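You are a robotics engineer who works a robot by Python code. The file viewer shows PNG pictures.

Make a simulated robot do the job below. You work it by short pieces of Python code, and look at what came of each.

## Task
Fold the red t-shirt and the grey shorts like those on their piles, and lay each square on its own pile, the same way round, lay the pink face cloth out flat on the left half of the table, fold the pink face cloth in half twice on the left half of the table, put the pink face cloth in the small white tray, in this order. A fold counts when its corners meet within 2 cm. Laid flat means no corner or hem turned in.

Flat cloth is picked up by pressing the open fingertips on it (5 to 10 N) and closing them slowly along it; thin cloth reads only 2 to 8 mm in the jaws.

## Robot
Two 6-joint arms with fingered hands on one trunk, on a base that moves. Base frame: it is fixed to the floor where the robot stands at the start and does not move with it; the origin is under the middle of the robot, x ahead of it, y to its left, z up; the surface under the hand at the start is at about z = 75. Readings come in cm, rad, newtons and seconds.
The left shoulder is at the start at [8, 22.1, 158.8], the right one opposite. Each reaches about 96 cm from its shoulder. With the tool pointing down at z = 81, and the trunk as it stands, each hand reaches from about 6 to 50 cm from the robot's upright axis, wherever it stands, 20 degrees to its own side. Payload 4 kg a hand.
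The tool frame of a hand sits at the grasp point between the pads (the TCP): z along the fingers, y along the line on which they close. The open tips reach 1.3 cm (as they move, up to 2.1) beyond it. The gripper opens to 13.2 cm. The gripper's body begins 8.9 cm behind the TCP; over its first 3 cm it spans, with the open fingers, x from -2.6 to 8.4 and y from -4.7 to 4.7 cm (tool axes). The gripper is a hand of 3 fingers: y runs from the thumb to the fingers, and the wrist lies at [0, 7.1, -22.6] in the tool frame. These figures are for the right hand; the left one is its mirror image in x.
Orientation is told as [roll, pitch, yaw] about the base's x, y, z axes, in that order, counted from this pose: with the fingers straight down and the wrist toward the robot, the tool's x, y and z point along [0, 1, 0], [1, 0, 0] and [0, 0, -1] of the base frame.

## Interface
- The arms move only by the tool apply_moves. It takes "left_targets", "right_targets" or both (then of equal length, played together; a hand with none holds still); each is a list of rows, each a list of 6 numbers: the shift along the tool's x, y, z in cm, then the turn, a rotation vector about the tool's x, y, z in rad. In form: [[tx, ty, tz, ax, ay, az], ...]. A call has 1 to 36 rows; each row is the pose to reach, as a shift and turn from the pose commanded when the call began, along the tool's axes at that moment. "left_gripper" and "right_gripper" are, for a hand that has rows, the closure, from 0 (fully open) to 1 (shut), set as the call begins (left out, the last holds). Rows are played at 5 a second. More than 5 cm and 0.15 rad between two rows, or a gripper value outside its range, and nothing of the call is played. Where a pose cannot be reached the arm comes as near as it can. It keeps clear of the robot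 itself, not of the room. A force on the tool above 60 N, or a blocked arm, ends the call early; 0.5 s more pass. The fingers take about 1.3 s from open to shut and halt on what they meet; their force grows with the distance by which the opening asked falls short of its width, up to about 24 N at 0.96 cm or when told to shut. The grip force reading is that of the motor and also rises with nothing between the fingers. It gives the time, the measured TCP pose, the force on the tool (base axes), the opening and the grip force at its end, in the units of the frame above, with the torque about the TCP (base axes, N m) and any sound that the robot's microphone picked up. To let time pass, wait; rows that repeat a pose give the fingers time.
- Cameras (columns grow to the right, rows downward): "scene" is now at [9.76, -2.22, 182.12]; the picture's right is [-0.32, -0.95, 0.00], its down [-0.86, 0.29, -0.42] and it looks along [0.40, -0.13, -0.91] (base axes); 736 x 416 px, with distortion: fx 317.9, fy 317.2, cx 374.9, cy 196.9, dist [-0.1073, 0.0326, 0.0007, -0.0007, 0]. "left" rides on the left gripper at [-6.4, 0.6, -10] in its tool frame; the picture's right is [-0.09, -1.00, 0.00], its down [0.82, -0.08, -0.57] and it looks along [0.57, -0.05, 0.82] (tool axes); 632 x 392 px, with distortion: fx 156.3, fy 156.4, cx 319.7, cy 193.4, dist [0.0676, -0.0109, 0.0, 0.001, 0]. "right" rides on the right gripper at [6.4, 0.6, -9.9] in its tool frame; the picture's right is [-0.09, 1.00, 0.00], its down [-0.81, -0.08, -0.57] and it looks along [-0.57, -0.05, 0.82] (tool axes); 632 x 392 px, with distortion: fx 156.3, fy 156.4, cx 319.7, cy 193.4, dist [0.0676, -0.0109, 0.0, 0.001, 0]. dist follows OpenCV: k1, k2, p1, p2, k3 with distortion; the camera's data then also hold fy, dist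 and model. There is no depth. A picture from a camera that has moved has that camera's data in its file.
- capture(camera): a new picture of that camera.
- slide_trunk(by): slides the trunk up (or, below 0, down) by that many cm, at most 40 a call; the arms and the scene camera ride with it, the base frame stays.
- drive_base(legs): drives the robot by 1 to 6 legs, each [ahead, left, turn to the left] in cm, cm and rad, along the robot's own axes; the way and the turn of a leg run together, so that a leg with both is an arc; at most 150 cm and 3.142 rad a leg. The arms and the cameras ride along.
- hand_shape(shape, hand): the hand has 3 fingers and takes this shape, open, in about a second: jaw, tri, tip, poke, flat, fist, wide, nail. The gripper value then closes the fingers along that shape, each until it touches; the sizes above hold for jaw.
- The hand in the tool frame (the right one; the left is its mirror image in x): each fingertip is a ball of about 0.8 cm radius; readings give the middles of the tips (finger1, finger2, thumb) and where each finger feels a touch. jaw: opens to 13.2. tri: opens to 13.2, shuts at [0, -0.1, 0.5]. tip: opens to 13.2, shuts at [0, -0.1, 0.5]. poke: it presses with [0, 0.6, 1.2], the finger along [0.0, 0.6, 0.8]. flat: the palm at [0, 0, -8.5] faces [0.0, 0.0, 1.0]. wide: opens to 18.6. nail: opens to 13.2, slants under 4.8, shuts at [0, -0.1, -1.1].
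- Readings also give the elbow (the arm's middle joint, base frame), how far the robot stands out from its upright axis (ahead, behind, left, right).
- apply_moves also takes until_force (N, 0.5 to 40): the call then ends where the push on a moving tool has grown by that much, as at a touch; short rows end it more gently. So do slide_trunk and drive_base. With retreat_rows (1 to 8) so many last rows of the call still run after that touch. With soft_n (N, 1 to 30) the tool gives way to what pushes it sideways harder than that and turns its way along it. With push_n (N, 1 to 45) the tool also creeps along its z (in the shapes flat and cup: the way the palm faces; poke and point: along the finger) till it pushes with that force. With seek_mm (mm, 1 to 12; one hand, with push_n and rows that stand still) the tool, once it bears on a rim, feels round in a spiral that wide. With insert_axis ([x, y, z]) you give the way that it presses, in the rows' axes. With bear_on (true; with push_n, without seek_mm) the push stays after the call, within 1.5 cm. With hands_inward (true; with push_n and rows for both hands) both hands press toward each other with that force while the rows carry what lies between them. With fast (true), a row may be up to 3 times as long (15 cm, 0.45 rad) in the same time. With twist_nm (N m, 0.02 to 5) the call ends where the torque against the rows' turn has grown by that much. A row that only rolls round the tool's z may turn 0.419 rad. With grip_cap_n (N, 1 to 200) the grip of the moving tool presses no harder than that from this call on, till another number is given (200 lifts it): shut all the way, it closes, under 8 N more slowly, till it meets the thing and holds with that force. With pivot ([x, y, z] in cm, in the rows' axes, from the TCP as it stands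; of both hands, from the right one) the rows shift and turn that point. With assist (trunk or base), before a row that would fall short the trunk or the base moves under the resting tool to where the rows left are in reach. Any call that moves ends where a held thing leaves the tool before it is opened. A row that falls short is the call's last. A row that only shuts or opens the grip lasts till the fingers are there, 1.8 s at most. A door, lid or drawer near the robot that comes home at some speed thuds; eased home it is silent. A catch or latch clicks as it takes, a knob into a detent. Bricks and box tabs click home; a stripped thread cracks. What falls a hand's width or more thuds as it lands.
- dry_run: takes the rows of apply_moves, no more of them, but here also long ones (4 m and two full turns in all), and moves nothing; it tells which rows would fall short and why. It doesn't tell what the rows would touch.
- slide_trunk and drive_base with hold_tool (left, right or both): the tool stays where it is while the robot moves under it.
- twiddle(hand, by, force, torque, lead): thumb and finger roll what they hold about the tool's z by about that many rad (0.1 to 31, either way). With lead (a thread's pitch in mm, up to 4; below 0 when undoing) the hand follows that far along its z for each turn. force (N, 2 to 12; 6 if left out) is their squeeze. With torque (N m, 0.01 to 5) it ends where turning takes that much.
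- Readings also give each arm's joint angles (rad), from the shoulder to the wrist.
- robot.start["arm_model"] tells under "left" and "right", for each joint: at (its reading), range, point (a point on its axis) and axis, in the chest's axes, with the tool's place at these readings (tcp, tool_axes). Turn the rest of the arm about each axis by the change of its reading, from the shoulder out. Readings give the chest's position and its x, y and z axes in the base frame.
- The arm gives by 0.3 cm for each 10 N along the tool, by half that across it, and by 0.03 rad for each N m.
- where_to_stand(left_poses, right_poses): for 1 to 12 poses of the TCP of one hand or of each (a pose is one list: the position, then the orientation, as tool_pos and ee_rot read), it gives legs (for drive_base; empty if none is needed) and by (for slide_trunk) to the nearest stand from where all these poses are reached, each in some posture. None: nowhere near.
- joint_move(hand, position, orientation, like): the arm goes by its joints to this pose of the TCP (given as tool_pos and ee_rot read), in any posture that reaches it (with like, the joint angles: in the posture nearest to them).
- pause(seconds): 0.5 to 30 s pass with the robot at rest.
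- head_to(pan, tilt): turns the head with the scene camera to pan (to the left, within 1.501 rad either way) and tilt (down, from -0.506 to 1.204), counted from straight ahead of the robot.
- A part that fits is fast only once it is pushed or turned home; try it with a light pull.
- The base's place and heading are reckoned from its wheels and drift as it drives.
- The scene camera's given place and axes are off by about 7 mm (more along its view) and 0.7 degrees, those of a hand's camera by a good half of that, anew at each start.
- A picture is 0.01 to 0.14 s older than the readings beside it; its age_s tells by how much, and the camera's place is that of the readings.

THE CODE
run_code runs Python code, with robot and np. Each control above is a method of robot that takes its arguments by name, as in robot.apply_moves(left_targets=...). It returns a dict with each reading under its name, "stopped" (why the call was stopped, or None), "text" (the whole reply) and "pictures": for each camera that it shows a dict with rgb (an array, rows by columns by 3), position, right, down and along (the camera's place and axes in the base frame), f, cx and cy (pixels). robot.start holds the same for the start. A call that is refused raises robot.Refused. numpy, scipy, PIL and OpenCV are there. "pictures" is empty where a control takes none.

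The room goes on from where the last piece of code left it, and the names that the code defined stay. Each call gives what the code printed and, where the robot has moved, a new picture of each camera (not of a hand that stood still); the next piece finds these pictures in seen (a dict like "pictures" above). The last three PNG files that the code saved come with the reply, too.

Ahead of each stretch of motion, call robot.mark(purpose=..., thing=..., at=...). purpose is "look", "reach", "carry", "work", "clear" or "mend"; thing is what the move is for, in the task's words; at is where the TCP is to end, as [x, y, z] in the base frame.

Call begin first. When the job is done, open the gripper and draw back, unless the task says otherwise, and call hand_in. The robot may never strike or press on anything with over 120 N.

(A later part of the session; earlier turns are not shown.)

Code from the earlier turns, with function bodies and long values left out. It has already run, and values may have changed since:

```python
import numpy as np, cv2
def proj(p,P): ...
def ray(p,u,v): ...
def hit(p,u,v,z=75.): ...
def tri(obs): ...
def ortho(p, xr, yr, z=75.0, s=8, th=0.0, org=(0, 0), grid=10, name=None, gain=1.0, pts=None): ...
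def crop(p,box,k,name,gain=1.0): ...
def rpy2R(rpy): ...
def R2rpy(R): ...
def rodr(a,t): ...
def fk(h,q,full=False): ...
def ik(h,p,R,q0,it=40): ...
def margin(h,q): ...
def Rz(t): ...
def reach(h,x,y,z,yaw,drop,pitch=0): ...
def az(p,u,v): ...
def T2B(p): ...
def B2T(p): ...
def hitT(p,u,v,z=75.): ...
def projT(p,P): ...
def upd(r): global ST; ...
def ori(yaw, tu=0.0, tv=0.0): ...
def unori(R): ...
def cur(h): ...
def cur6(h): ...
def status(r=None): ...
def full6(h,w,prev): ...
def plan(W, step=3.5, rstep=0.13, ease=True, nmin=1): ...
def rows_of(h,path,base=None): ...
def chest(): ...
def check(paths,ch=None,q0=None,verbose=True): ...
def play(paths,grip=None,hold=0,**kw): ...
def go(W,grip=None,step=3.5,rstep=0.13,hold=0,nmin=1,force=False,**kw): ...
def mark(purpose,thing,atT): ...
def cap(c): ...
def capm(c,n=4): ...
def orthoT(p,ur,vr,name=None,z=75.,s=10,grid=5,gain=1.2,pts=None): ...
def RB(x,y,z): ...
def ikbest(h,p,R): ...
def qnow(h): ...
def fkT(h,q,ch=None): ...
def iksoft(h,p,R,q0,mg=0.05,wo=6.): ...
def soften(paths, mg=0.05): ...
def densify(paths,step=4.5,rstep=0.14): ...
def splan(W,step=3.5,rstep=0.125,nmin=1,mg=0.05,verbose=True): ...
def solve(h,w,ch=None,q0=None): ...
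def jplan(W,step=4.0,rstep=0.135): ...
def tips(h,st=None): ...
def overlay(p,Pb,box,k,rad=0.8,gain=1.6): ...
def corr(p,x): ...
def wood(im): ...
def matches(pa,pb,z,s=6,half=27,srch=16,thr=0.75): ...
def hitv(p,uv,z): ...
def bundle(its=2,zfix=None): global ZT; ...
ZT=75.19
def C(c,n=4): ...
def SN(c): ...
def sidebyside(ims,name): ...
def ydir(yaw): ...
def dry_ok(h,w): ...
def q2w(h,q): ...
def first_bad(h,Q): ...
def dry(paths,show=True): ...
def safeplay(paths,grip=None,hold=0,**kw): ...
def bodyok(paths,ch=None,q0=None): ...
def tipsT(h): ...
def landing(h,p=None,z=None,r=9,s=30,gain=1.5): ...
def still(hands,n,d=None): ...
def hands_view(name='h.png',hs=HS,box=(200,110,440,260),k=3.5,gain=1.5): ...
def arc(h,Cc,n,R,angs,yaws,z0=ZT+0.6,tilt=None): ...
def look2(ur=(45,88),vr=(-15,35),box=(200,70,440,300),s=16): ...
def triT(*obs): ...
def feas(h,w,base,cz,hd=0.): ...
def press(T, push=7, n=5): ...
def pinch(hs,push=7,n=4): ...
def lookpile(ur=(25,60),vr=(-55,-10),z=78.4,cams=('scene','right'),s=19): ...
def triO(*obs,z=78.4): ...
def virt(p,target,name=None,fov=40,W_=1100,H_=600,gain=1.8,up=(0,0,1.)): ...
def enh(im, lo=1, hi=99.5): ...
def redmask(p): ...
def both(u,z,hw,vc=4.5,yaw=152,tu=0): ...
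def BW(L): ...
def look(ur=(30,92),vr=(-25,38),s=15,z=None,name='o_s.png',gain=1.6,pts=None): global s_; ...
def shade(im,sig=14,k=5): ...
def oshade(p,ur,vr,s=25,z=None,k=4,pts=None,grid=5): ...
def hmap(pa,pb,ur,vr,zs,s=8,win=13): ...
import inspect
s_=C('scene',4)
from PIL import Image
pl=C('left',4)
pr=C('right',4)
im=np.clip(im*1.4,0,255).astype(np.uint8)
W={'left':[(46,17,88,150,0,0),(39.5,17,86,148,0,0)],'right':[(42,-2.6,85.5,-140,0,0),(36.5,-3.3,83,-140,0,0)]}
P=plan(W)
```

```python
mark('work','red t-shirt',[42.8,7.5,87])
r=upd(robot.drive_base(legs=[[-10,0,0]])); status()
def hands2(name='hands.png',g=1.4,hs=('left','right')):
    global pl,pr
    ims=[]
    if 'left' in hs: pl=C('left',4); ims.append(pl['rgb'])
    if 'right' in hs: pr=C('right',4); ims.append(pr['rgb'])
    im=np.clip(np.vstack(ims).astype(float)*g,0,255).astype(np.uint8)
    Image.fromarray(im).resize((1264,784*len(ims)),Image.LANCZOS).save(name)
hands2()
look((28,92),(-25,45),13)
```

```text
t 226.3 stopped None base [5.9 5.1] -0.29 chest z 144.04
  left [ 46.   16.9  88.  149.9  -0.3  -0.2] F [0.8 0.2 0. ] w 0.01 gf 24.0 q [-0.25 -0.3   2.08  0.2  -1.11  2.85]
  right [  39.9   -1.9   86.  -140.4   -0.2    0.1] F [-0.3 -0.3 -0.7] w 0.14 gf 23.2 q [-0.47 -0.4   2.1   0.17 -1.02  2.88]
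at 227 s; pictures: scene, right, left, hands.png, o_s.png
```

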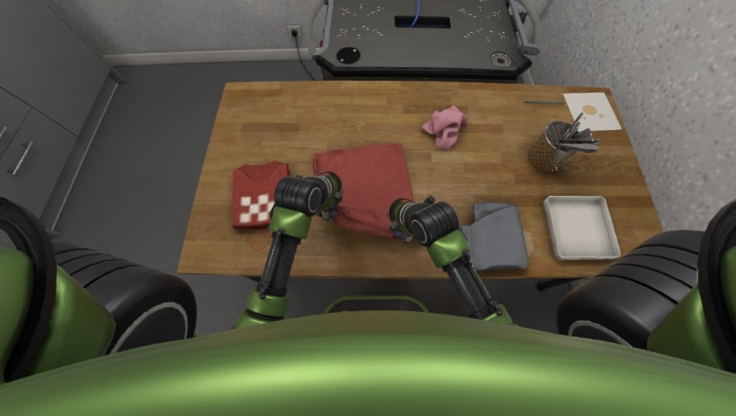

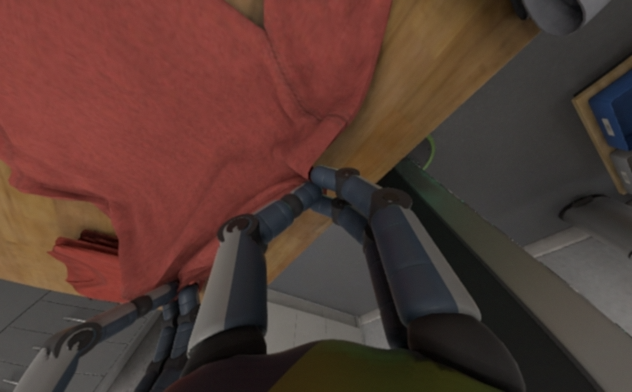

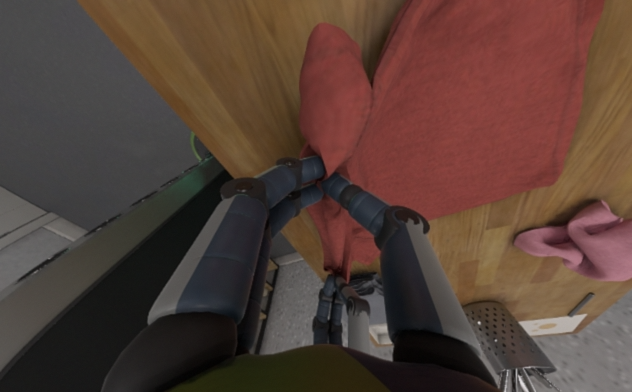

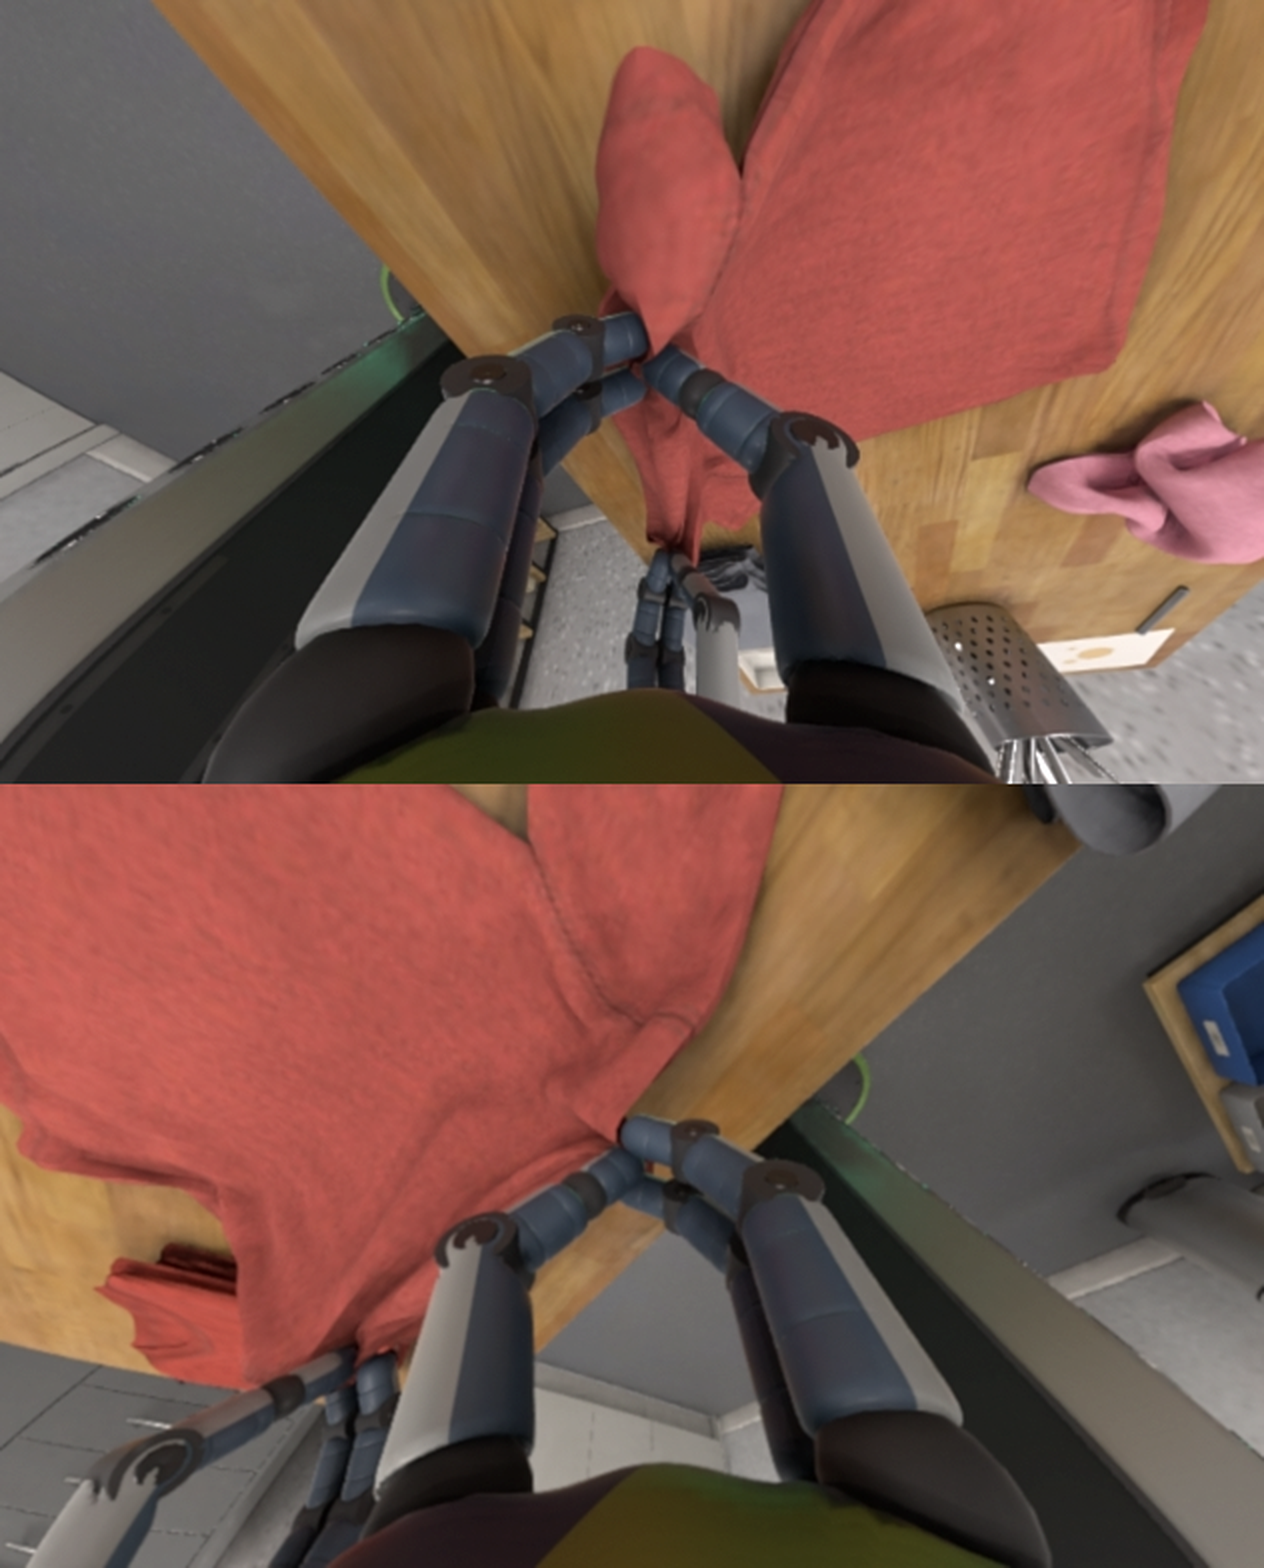

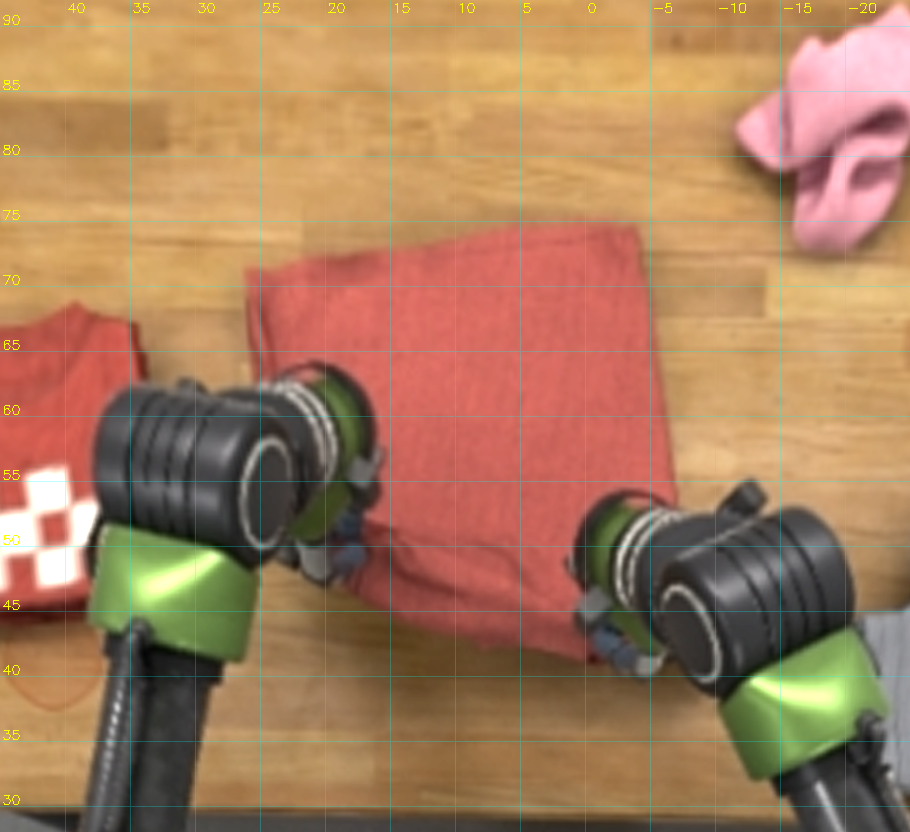

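```python
W={'left':[(43.2,17.6,85.5,150,0,0),(42.0,18.0,83.2,150,0,0),(44.5,18.6,80.5,150,0,0),(47.0,19.0,78.3,150,0,0)],
   'right':[(37.9,-2.0,83.5,-140,3,0),(36.9,-2.1,81,-140,8,0),(36.5,-2.1,79,-140,12,0),(36.4,-2.1,77.6,-140,15,0)]}
P=plan(W,step=2.0); check(P)
mark('work','red t-shirt',[47,19,78.3])
r=safeplay(P); status()
hands2()
look((28,92),(-25,45),13)
```

```text
chk left n 9 err 0.01 margin [1.61 0.74 0.47 2.57 0.9  0.15] maxdq [0.02 0.04 0.06 0.02 0.05 0.04] |q5|min 0.87 elbow zmin 107 qend [-0.17 -0.28  1.79  0.29 -0.87  2.68]
 chk right n 9 err 10.38 margin [1.13 0.59 0.46 2.54 1.   0.  ] maxdq [0.06 0.04 0.04 0.09 0.14 0.07] |q5|min 0.46 elbow zmin 108 qend [-0.73 -0.56  1.9  -0.32 -0.46  3.  ]
dry: right hand would fall short: row 5, 6, 7, 8, 9 (row 5: joint 6 at its end (1 is at the shoulder); short by 0.8 cm and 0.035 rad; another posture of the arm reaches the last pose; with assist the robot looks for a place from which the rows are in reach)
 chk left n 9 err 0.01 margin [1.61 0.74 0.47 2.57 0.9  0.15] maxdq [0.02 0.04 0.06 0.02 0.05 0.04] |q5|min 0.87 elbow zmin 107 qend [-0.17 -0.28  1.79  0.29 -0.87  2.68]
 chk right n 9 err 10.38 margin [1.13 0.59 0.46 2.54 1.   0.  ] maxdq [0.06 0.04 0.04 0.09 0.14 0.07] |q5|min 0.46 elbow zmin 108 qend [-0.73 -0.56  1.9  -0.32 -0.46  3.  ]
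Traceback (most recent call last):
  File "code92", line 5, in <module>
    r=safeplay(P); status()
  File "code19", line 8, in safeplay
    if not dry(paths,False): check(paths); raise RuntimeError('dry run failed')
                                           ^^^^^^^^^^^^^^^^^^^^^^^^^^^^^^^^^^^^
RuntimeError: dry run failed
at 227 s; pictures: scene
```

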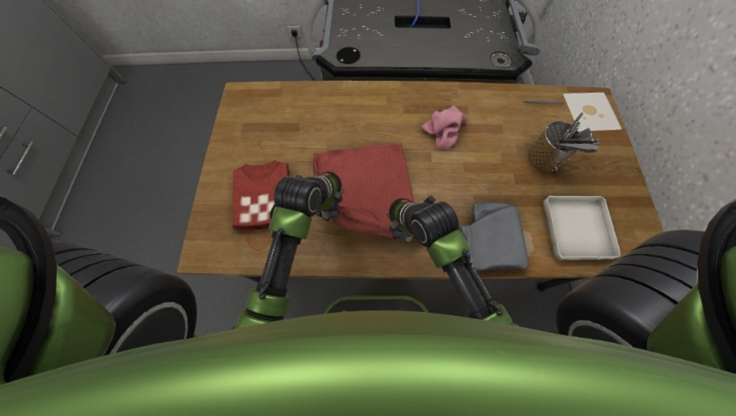

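```python
W={'left':[(43.2,17.6,85.5,150,0,0),(42.0,18.0,83.2,150,0,0),(44.5,18.6,80.5,150,0,0),(47.0,19.0,78.3,150,0,0)],
   'right':[(37.9,-2.0,83.5,-139,0,0),(36.9,-2.1,81,-138,0,0),(36.5,-2.1,79,-137,0,0),(36.4,-2.1,77.6,-136,0,0)]}
P=plan(W,step=2.0); check(P)
mark('work','red t-shirt',[47,19,78.3])
r=safeplay(P); status()
hands2()
look((28,92),(-25,45),13)
```

```text
chk left n 9 err 0.01 margin [1.61 0.74 0.47 2.57 0.9  0.15] maxdq [0.02 0.04 0.06 0.02 0.05 0.04] |q5|min 0.87 elbow zmin 107 qend [-0.17 -0.28  1.79  0.29 -0.87  2.68]
 chk right n 9 err 0.01 margin [1.35 0.68 0.46 2.62 1.   0.12] maxdq [0.02 0.02 0.04 0.01 0.05 0.02] |q5|min 0.77 elbow zmin 108 qend [-0.51 -0.46  1.9   0.24 -0.77  2.77]
t 228.9 stopped None base [5.9 5.1] -0.29 chest z 144.19
  left [ 46.8  19.1  78.4 149.9   0.2  -0.3] F [-0.8 -1.9  0.3] w 0.01 gf 23.9 q [-0.17 -0.28  1.78  0.3  -0.86  2.66]
  right [  36.2   -2.    77.6 -136.1   -0.1   -0.2] F [0.6 1.3 0.3] w 0.15 gf 24.3 q [-0.52 -0.46  1.89  0.23 -0.76  2.78]
at 229 s; pictures: scene, right, left, hands.png, o_s.png
```

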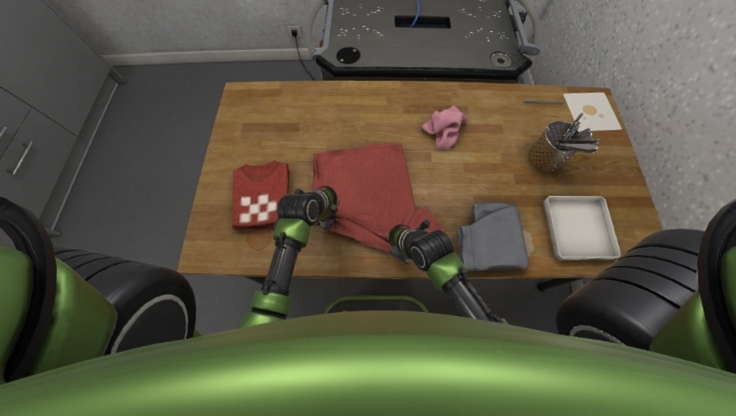

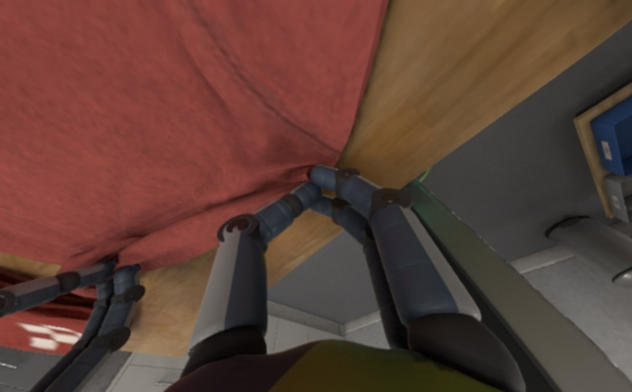

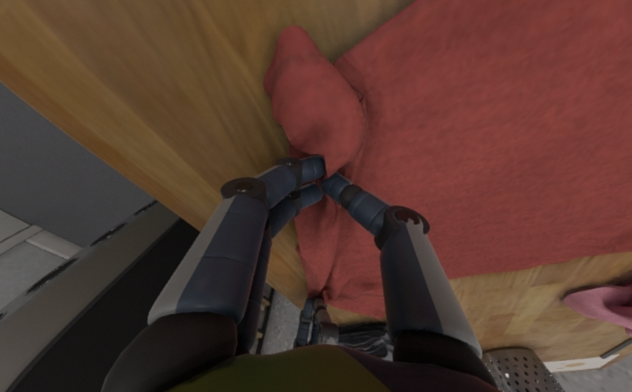

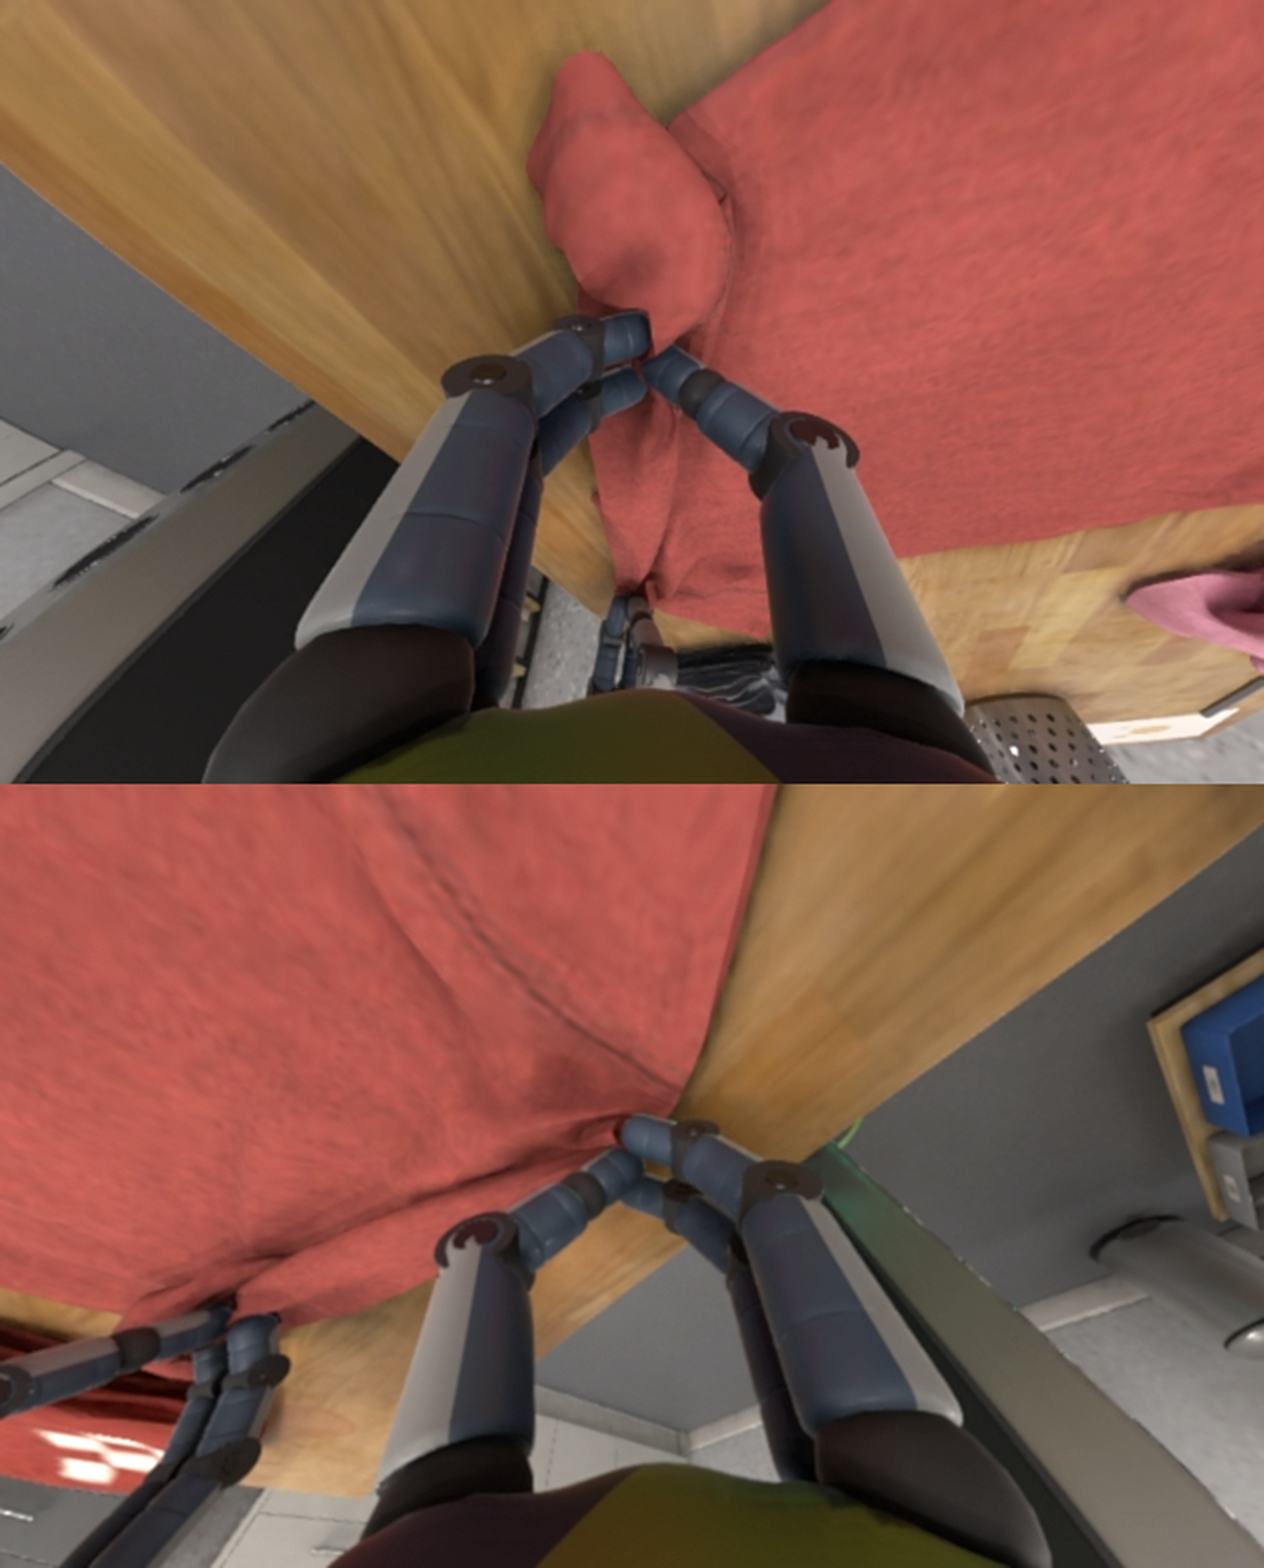

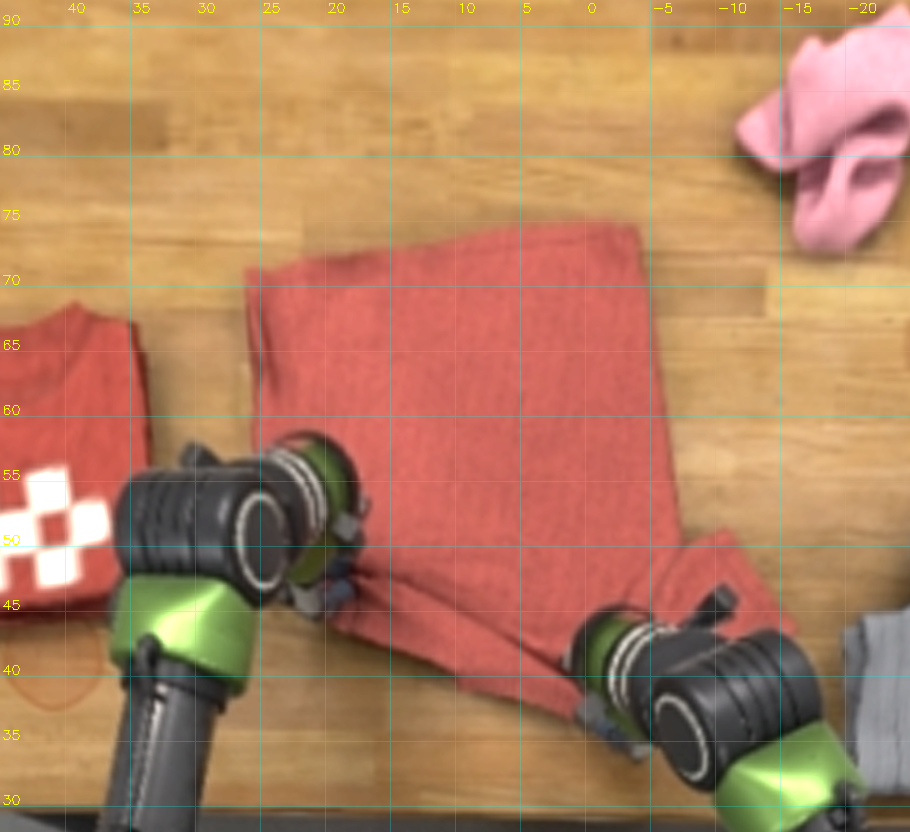

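```python
mark('clear','red t-shirt',[47,28,87])
W={'left':[(46.9,19.1,78.5,150,0,0),(47,19.3,79.2,150,0,0),(47,20.5,83,150,0,0),(47,28,87,150,0,0)]}
r=upd(robot.apply_moves(**still(['left'],1),left_gripper=0.6))
P=plan({'left':W['left'][1:]},step=3.0); check(P)
r=safeplay(P); status()
hands2()
look((28,92),(-25,45),13)
```

```text
chk left n 7 err 0.01 margin [1.71 0.85 0.52 2.42 0.79 0.33] maxdq [0.08 0.01 0.07 0.04 0.07 0.07] |q5|min 0.85 elbow zmin 107 qend [ 0.16 -0.29  2.05  0.44 -1.22  2.43]
t 232.0 stopped None base [5.9 5.1] -0.29 chest z 144.19
  left [ 47.2  28.   86.9 149.9  -0.   -0. ] F [-0.1 -0.   0.6] w 5.35 gf 0.1 q [ 0.16 -0.28  2.03  0.45 -1.21  2.42]
  right [  36.2   -2.    77.6 -136.1   -0.1   -0.2] F [-0.7 -0.2 -0.1] w 0.15 gf 23.9 q [-0.52 -0.46  1.89  0.23 -0.76  2.78]
at 232 s; pictures: scene, left, hands.png, o_s.png
```

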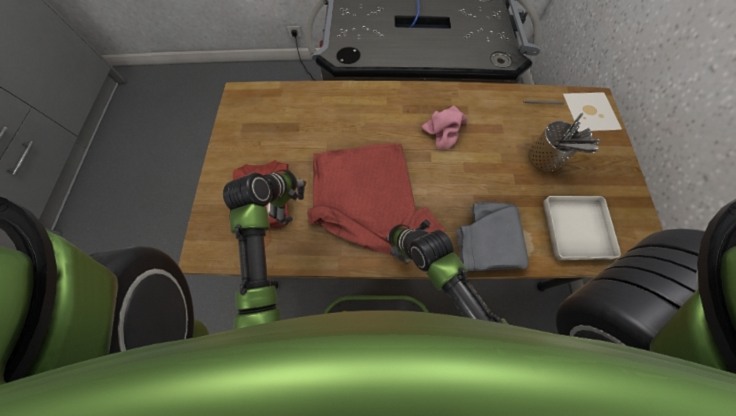

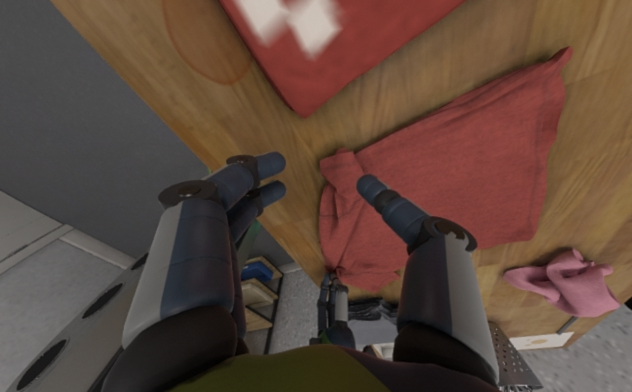

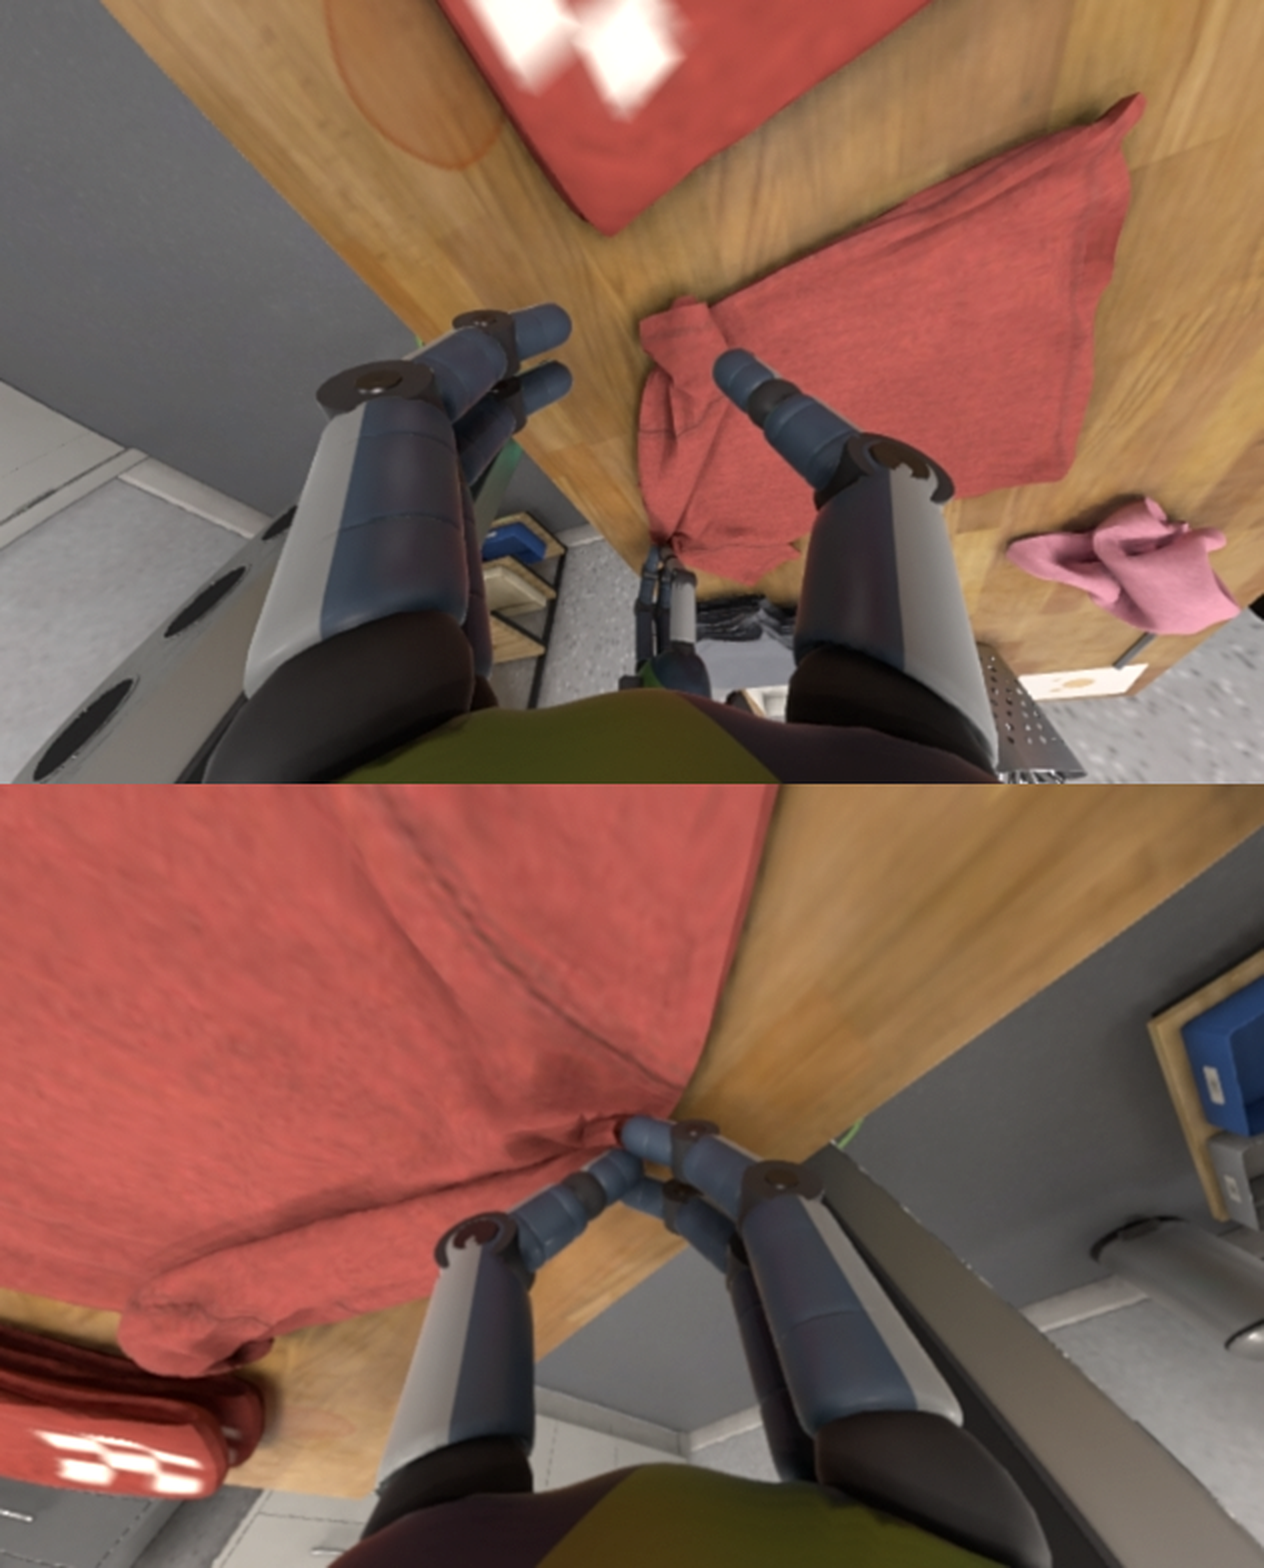

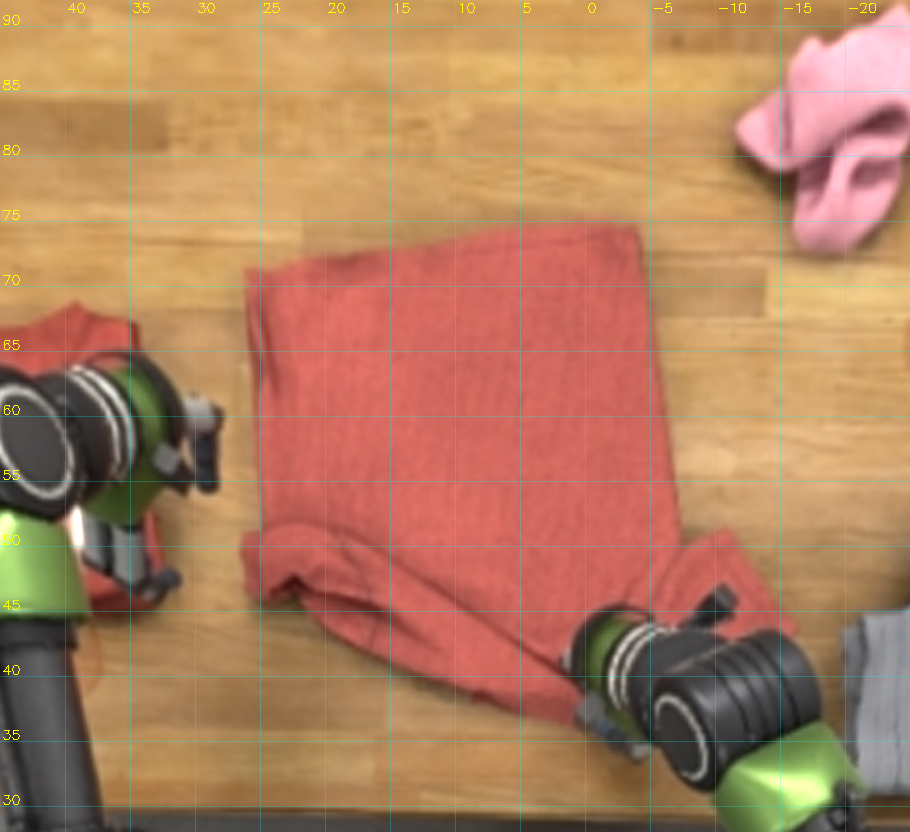

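```python
s_=C('scene',10); pl=C('left',10); pr=C('right',10)
orthoT(s_,(32,58),(-6,32),'a.png',z=76.3,s=32,gain=1.9)
virt(pl,[44,17,76],'b.png',fov=45,W_=1200,H_=800)
virt(pr,[44,17,76],'c.png',fov=55,W_=1200,H_=700)
```

```text
at 232 s; pictures: a.png, b.png, c.png
```

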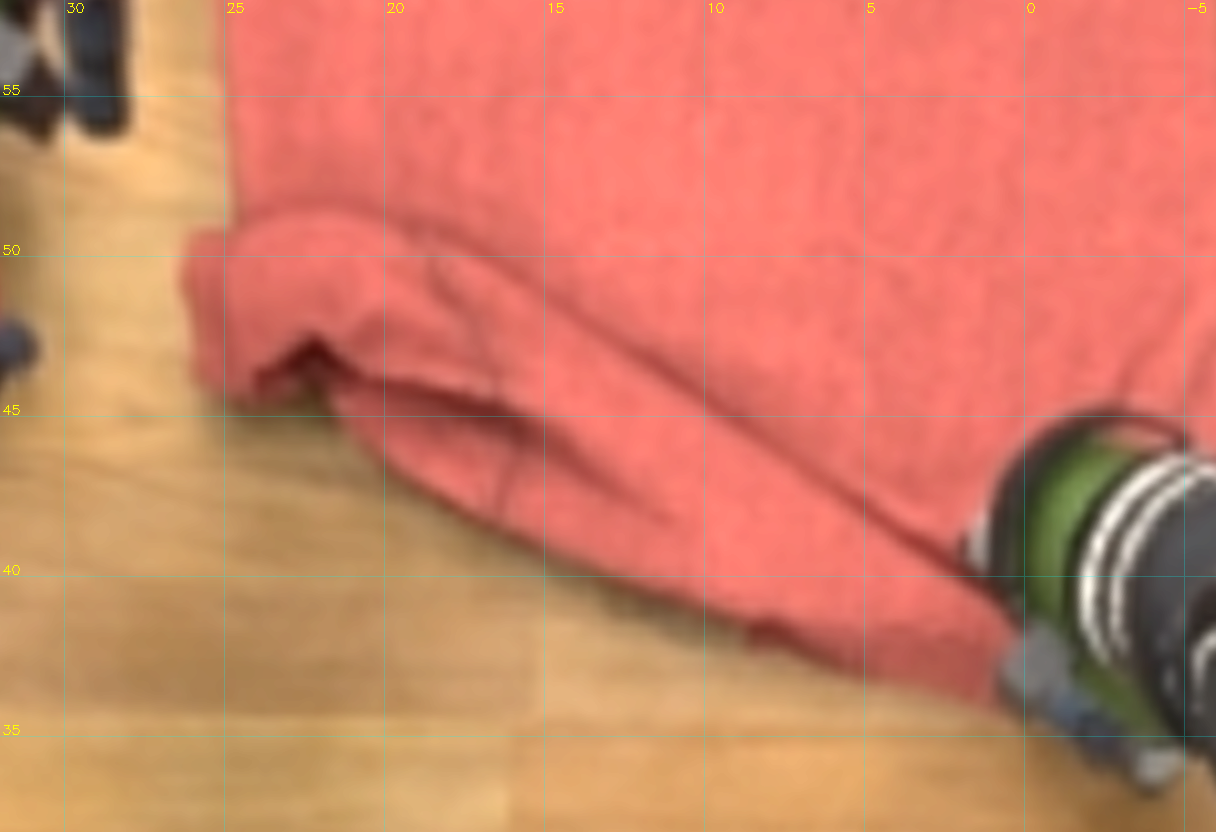

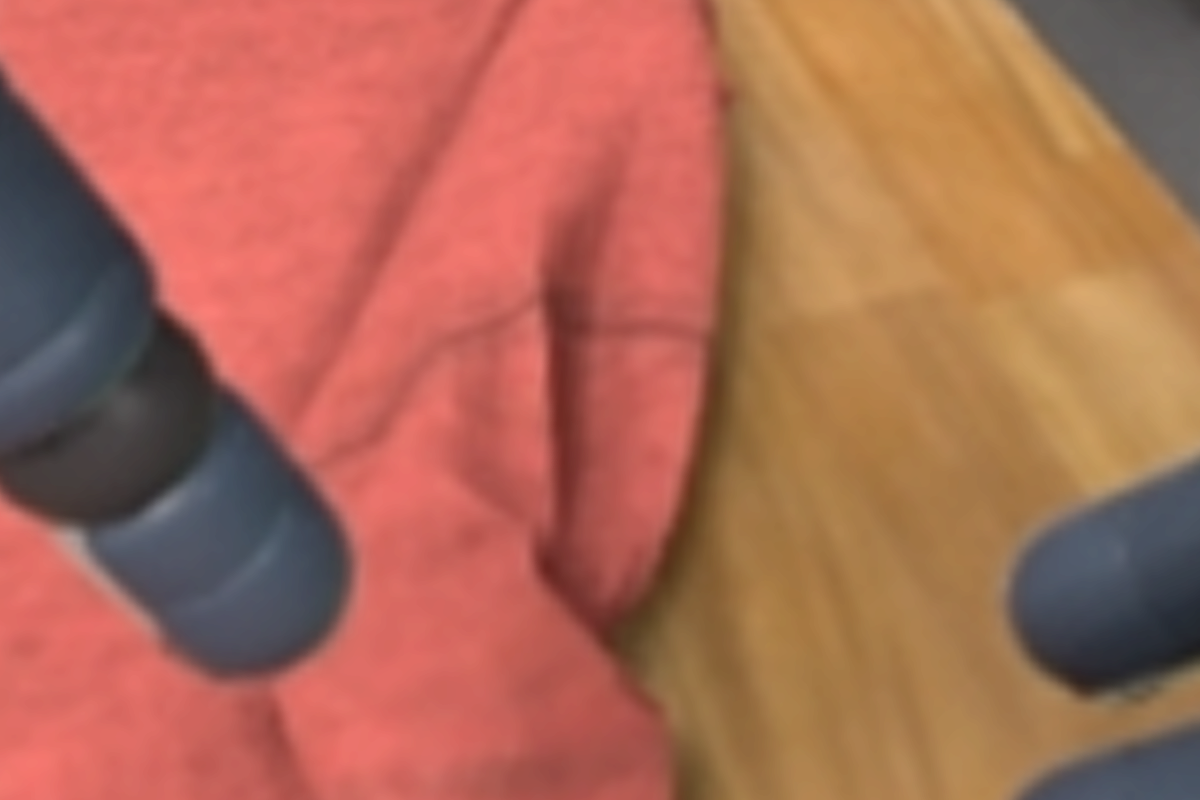

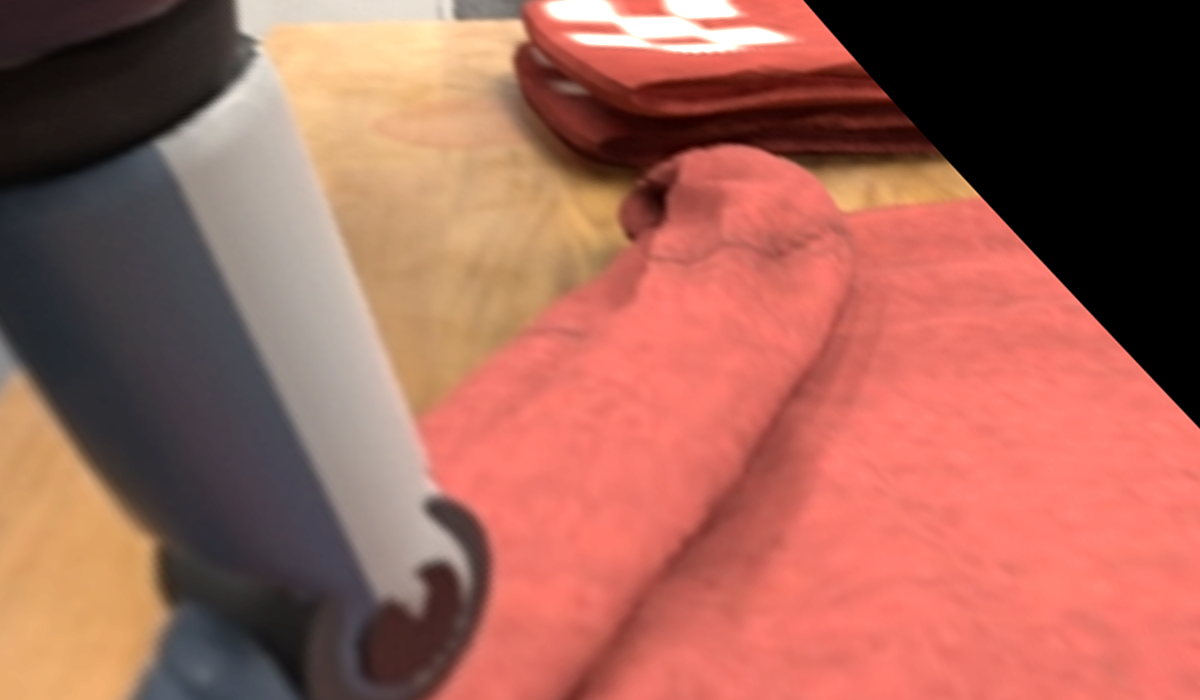

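```python
tg=(42.85,16.75,77.3,151,0,0)
print(feas('left',tg,(5.9,5.1),144.2), feas('left',(35,20.3,77.5,151,0,0),(5.9,5.1),144.2))
mark('reach','red t-shirt',tg[:3])
P=plan({'left':[(44,20,84,151,0,0),(42.85,16.75,80.2,151,0,0)]},step=3.0); check(P)
r=safeplay(P,grip={'left':0.82}); status()
pl=C('left',6)
print(tipsT('left'))
im=landing('left',pl,z=76.0,r=9,s=45)
print(type(im))
hands2(hs=('left',))
```

```text
(np.True_, array([-0.30204543, -0.35900203,  1.81766812,  0.18614897, -0.78314221,  2.85172733])) (np.True_, array([-0.23351799, -0.58029676,  1.95554169,  0.26675637, -0.71695366,  2.72737636]))
 chk left n 7 err 0.01 margin [1.56 0.77 0.5  2.44 0.81 0.13] maxdq [0.09 0.03 0.05 0.06 0.07 0.09] |q5|min 0.86 elbow zmin 107 qend [-0.3  -0.38  1.92  0.17 -0.86  2.88]
t 233.7 stopped None base [5.9 5.1] -0.29 chest z 144.19
  left [ 42.8  16.7  80.4 151.   -0.2   0.2] F [ 0.4 -0.5  1. ] w 2.43 gf 0.2 q [-0.31 -0.37  1.91  0.16 -0.86  2.88]
  right [  36.2   -2.    77.6 -136.1   -0.1   -0.2] F [-1.1  0.3  0.3] w 0.15 gf 24.4 q [-0.52 -0.46  1.89  0.23 -0.76  2.78]
[[41.64449961 18.70347018 79.87233732]
 [40.52552018 16.52259259 79.81703811]
 [44.57836719 15.725927   79.879927  ]]
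<class 'numpy.ndarray'>
at 234 s; pictures: scene, left, hands.png
```

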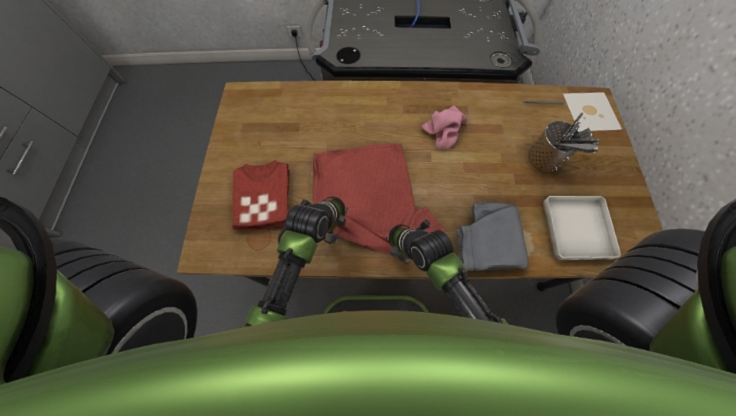

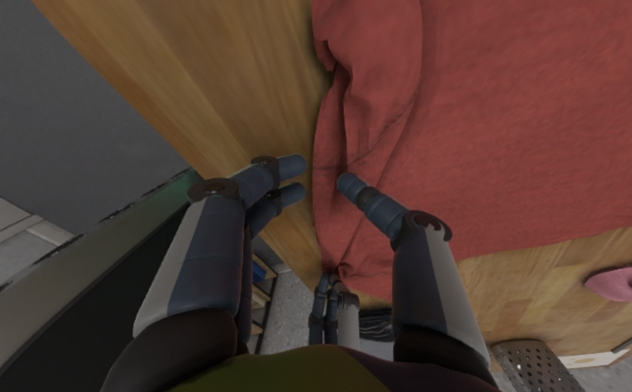

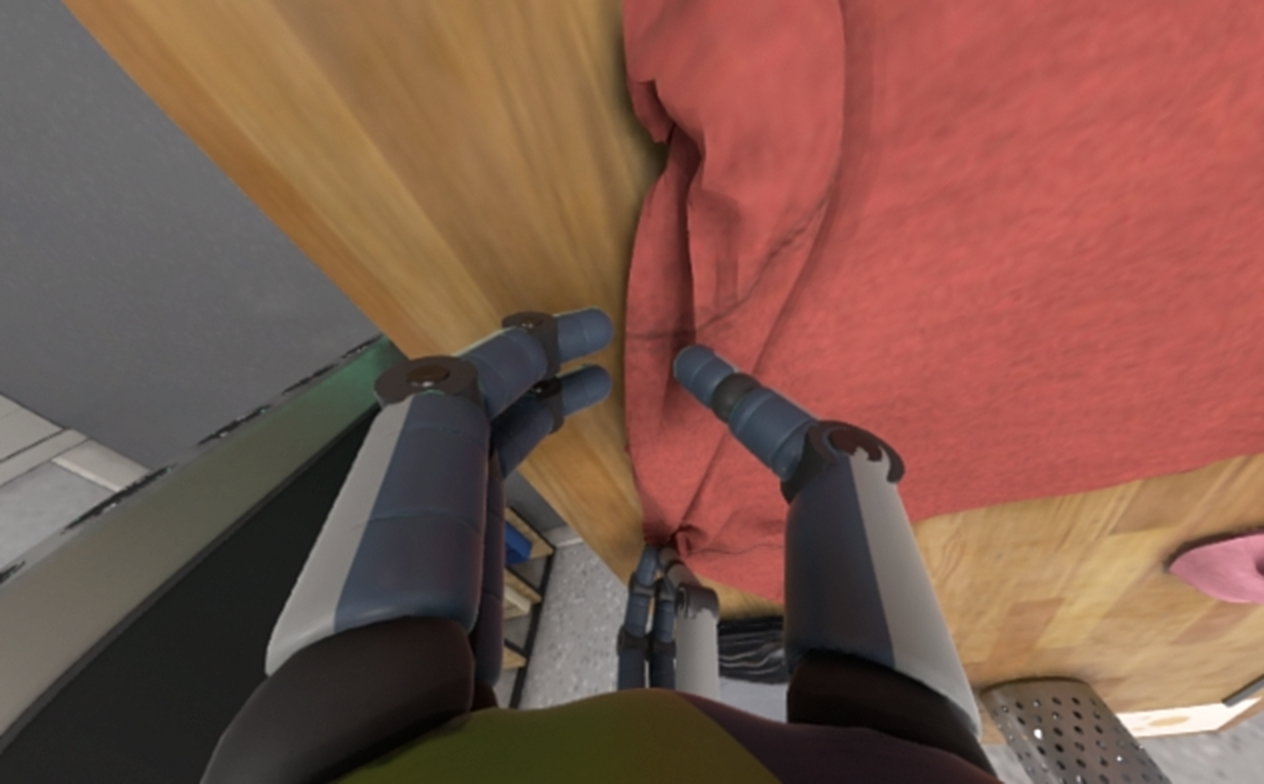

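```python
tg=(42.45,16.95,77.2,151,0,0)
P=plan({'left':[tg]},step=2.0); r=play(P)
r=press({'left':tg},push=6,n=4); status()
r=pinch(['left'],push=6); status()
mark('work','red t-shirt',[39.5,18.3,81])
P=plan({'left':[(41.8,17.3,79,151,0,0),(39.5,18.3,81,151,0,0)]},step=2.0); r=safeplay(P); status()
hands2()
look((28,92),(-25,45),13)
```

```text
t 235.7 stopped None base [5.9 5.1] -0.29 chest z 144.1
  left [ 42.6  16.8  76.6 151.3   0.5  -0.4] F [1.6 0.5 5.2] w 2.43 gf 0.1 q [-0.3  -0.37  1.79  0.2  -0.74  2.84]
  right [  36.2   -2.    77.6 -136.1   -0.1   -0.2] F [-0.1 -0.2 -0.3] w 0.15 gf 23.9 q [-0.52 -0.46  1.89  0.23 -0.76  2.78]
after slow close {'left': 0.0}
t 237.9 stopped None base [5.9 5.1] -0.29 chest z 144.09
  left [ 42.6  16.8  76.5 151.3   0.5  -0.5] F [ 0.3 -0.9  4.4] w 0.0 gf 23.8 q [-0.3  -0.37  1.79  0.2  -0.74  2.84]
  right [  36.2   -2.    77.6 -136.1   -0.1   -0.2] F [-0.1  0.1  1.3] w 0.15 gf 24.5 q [-0.52 -0.46  1.89  0.23 -0.76  2.78]
t 239.3 stopped None base [5.9 5.1] -0.29 chest z 144.09
  left [ 39.3  18.5  80.8 150.7  -0.4   0.1] F [-0.2 -0.7  0.6] w 0.0 gf 23.8 q [-0.27 -0.48  1.99  0.2  -0.85  2.82]
  right [  36.2   -2.    77.6 -136.1   -0.1   -0.2] F [0.3 0.3 0.2] w 0.15 gf 23.8 q [-0.52 -0.46  1.89  0.23 -0.76  2.78]
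at 239 s; pictures: scene, left, hands.png, o_s.png
```

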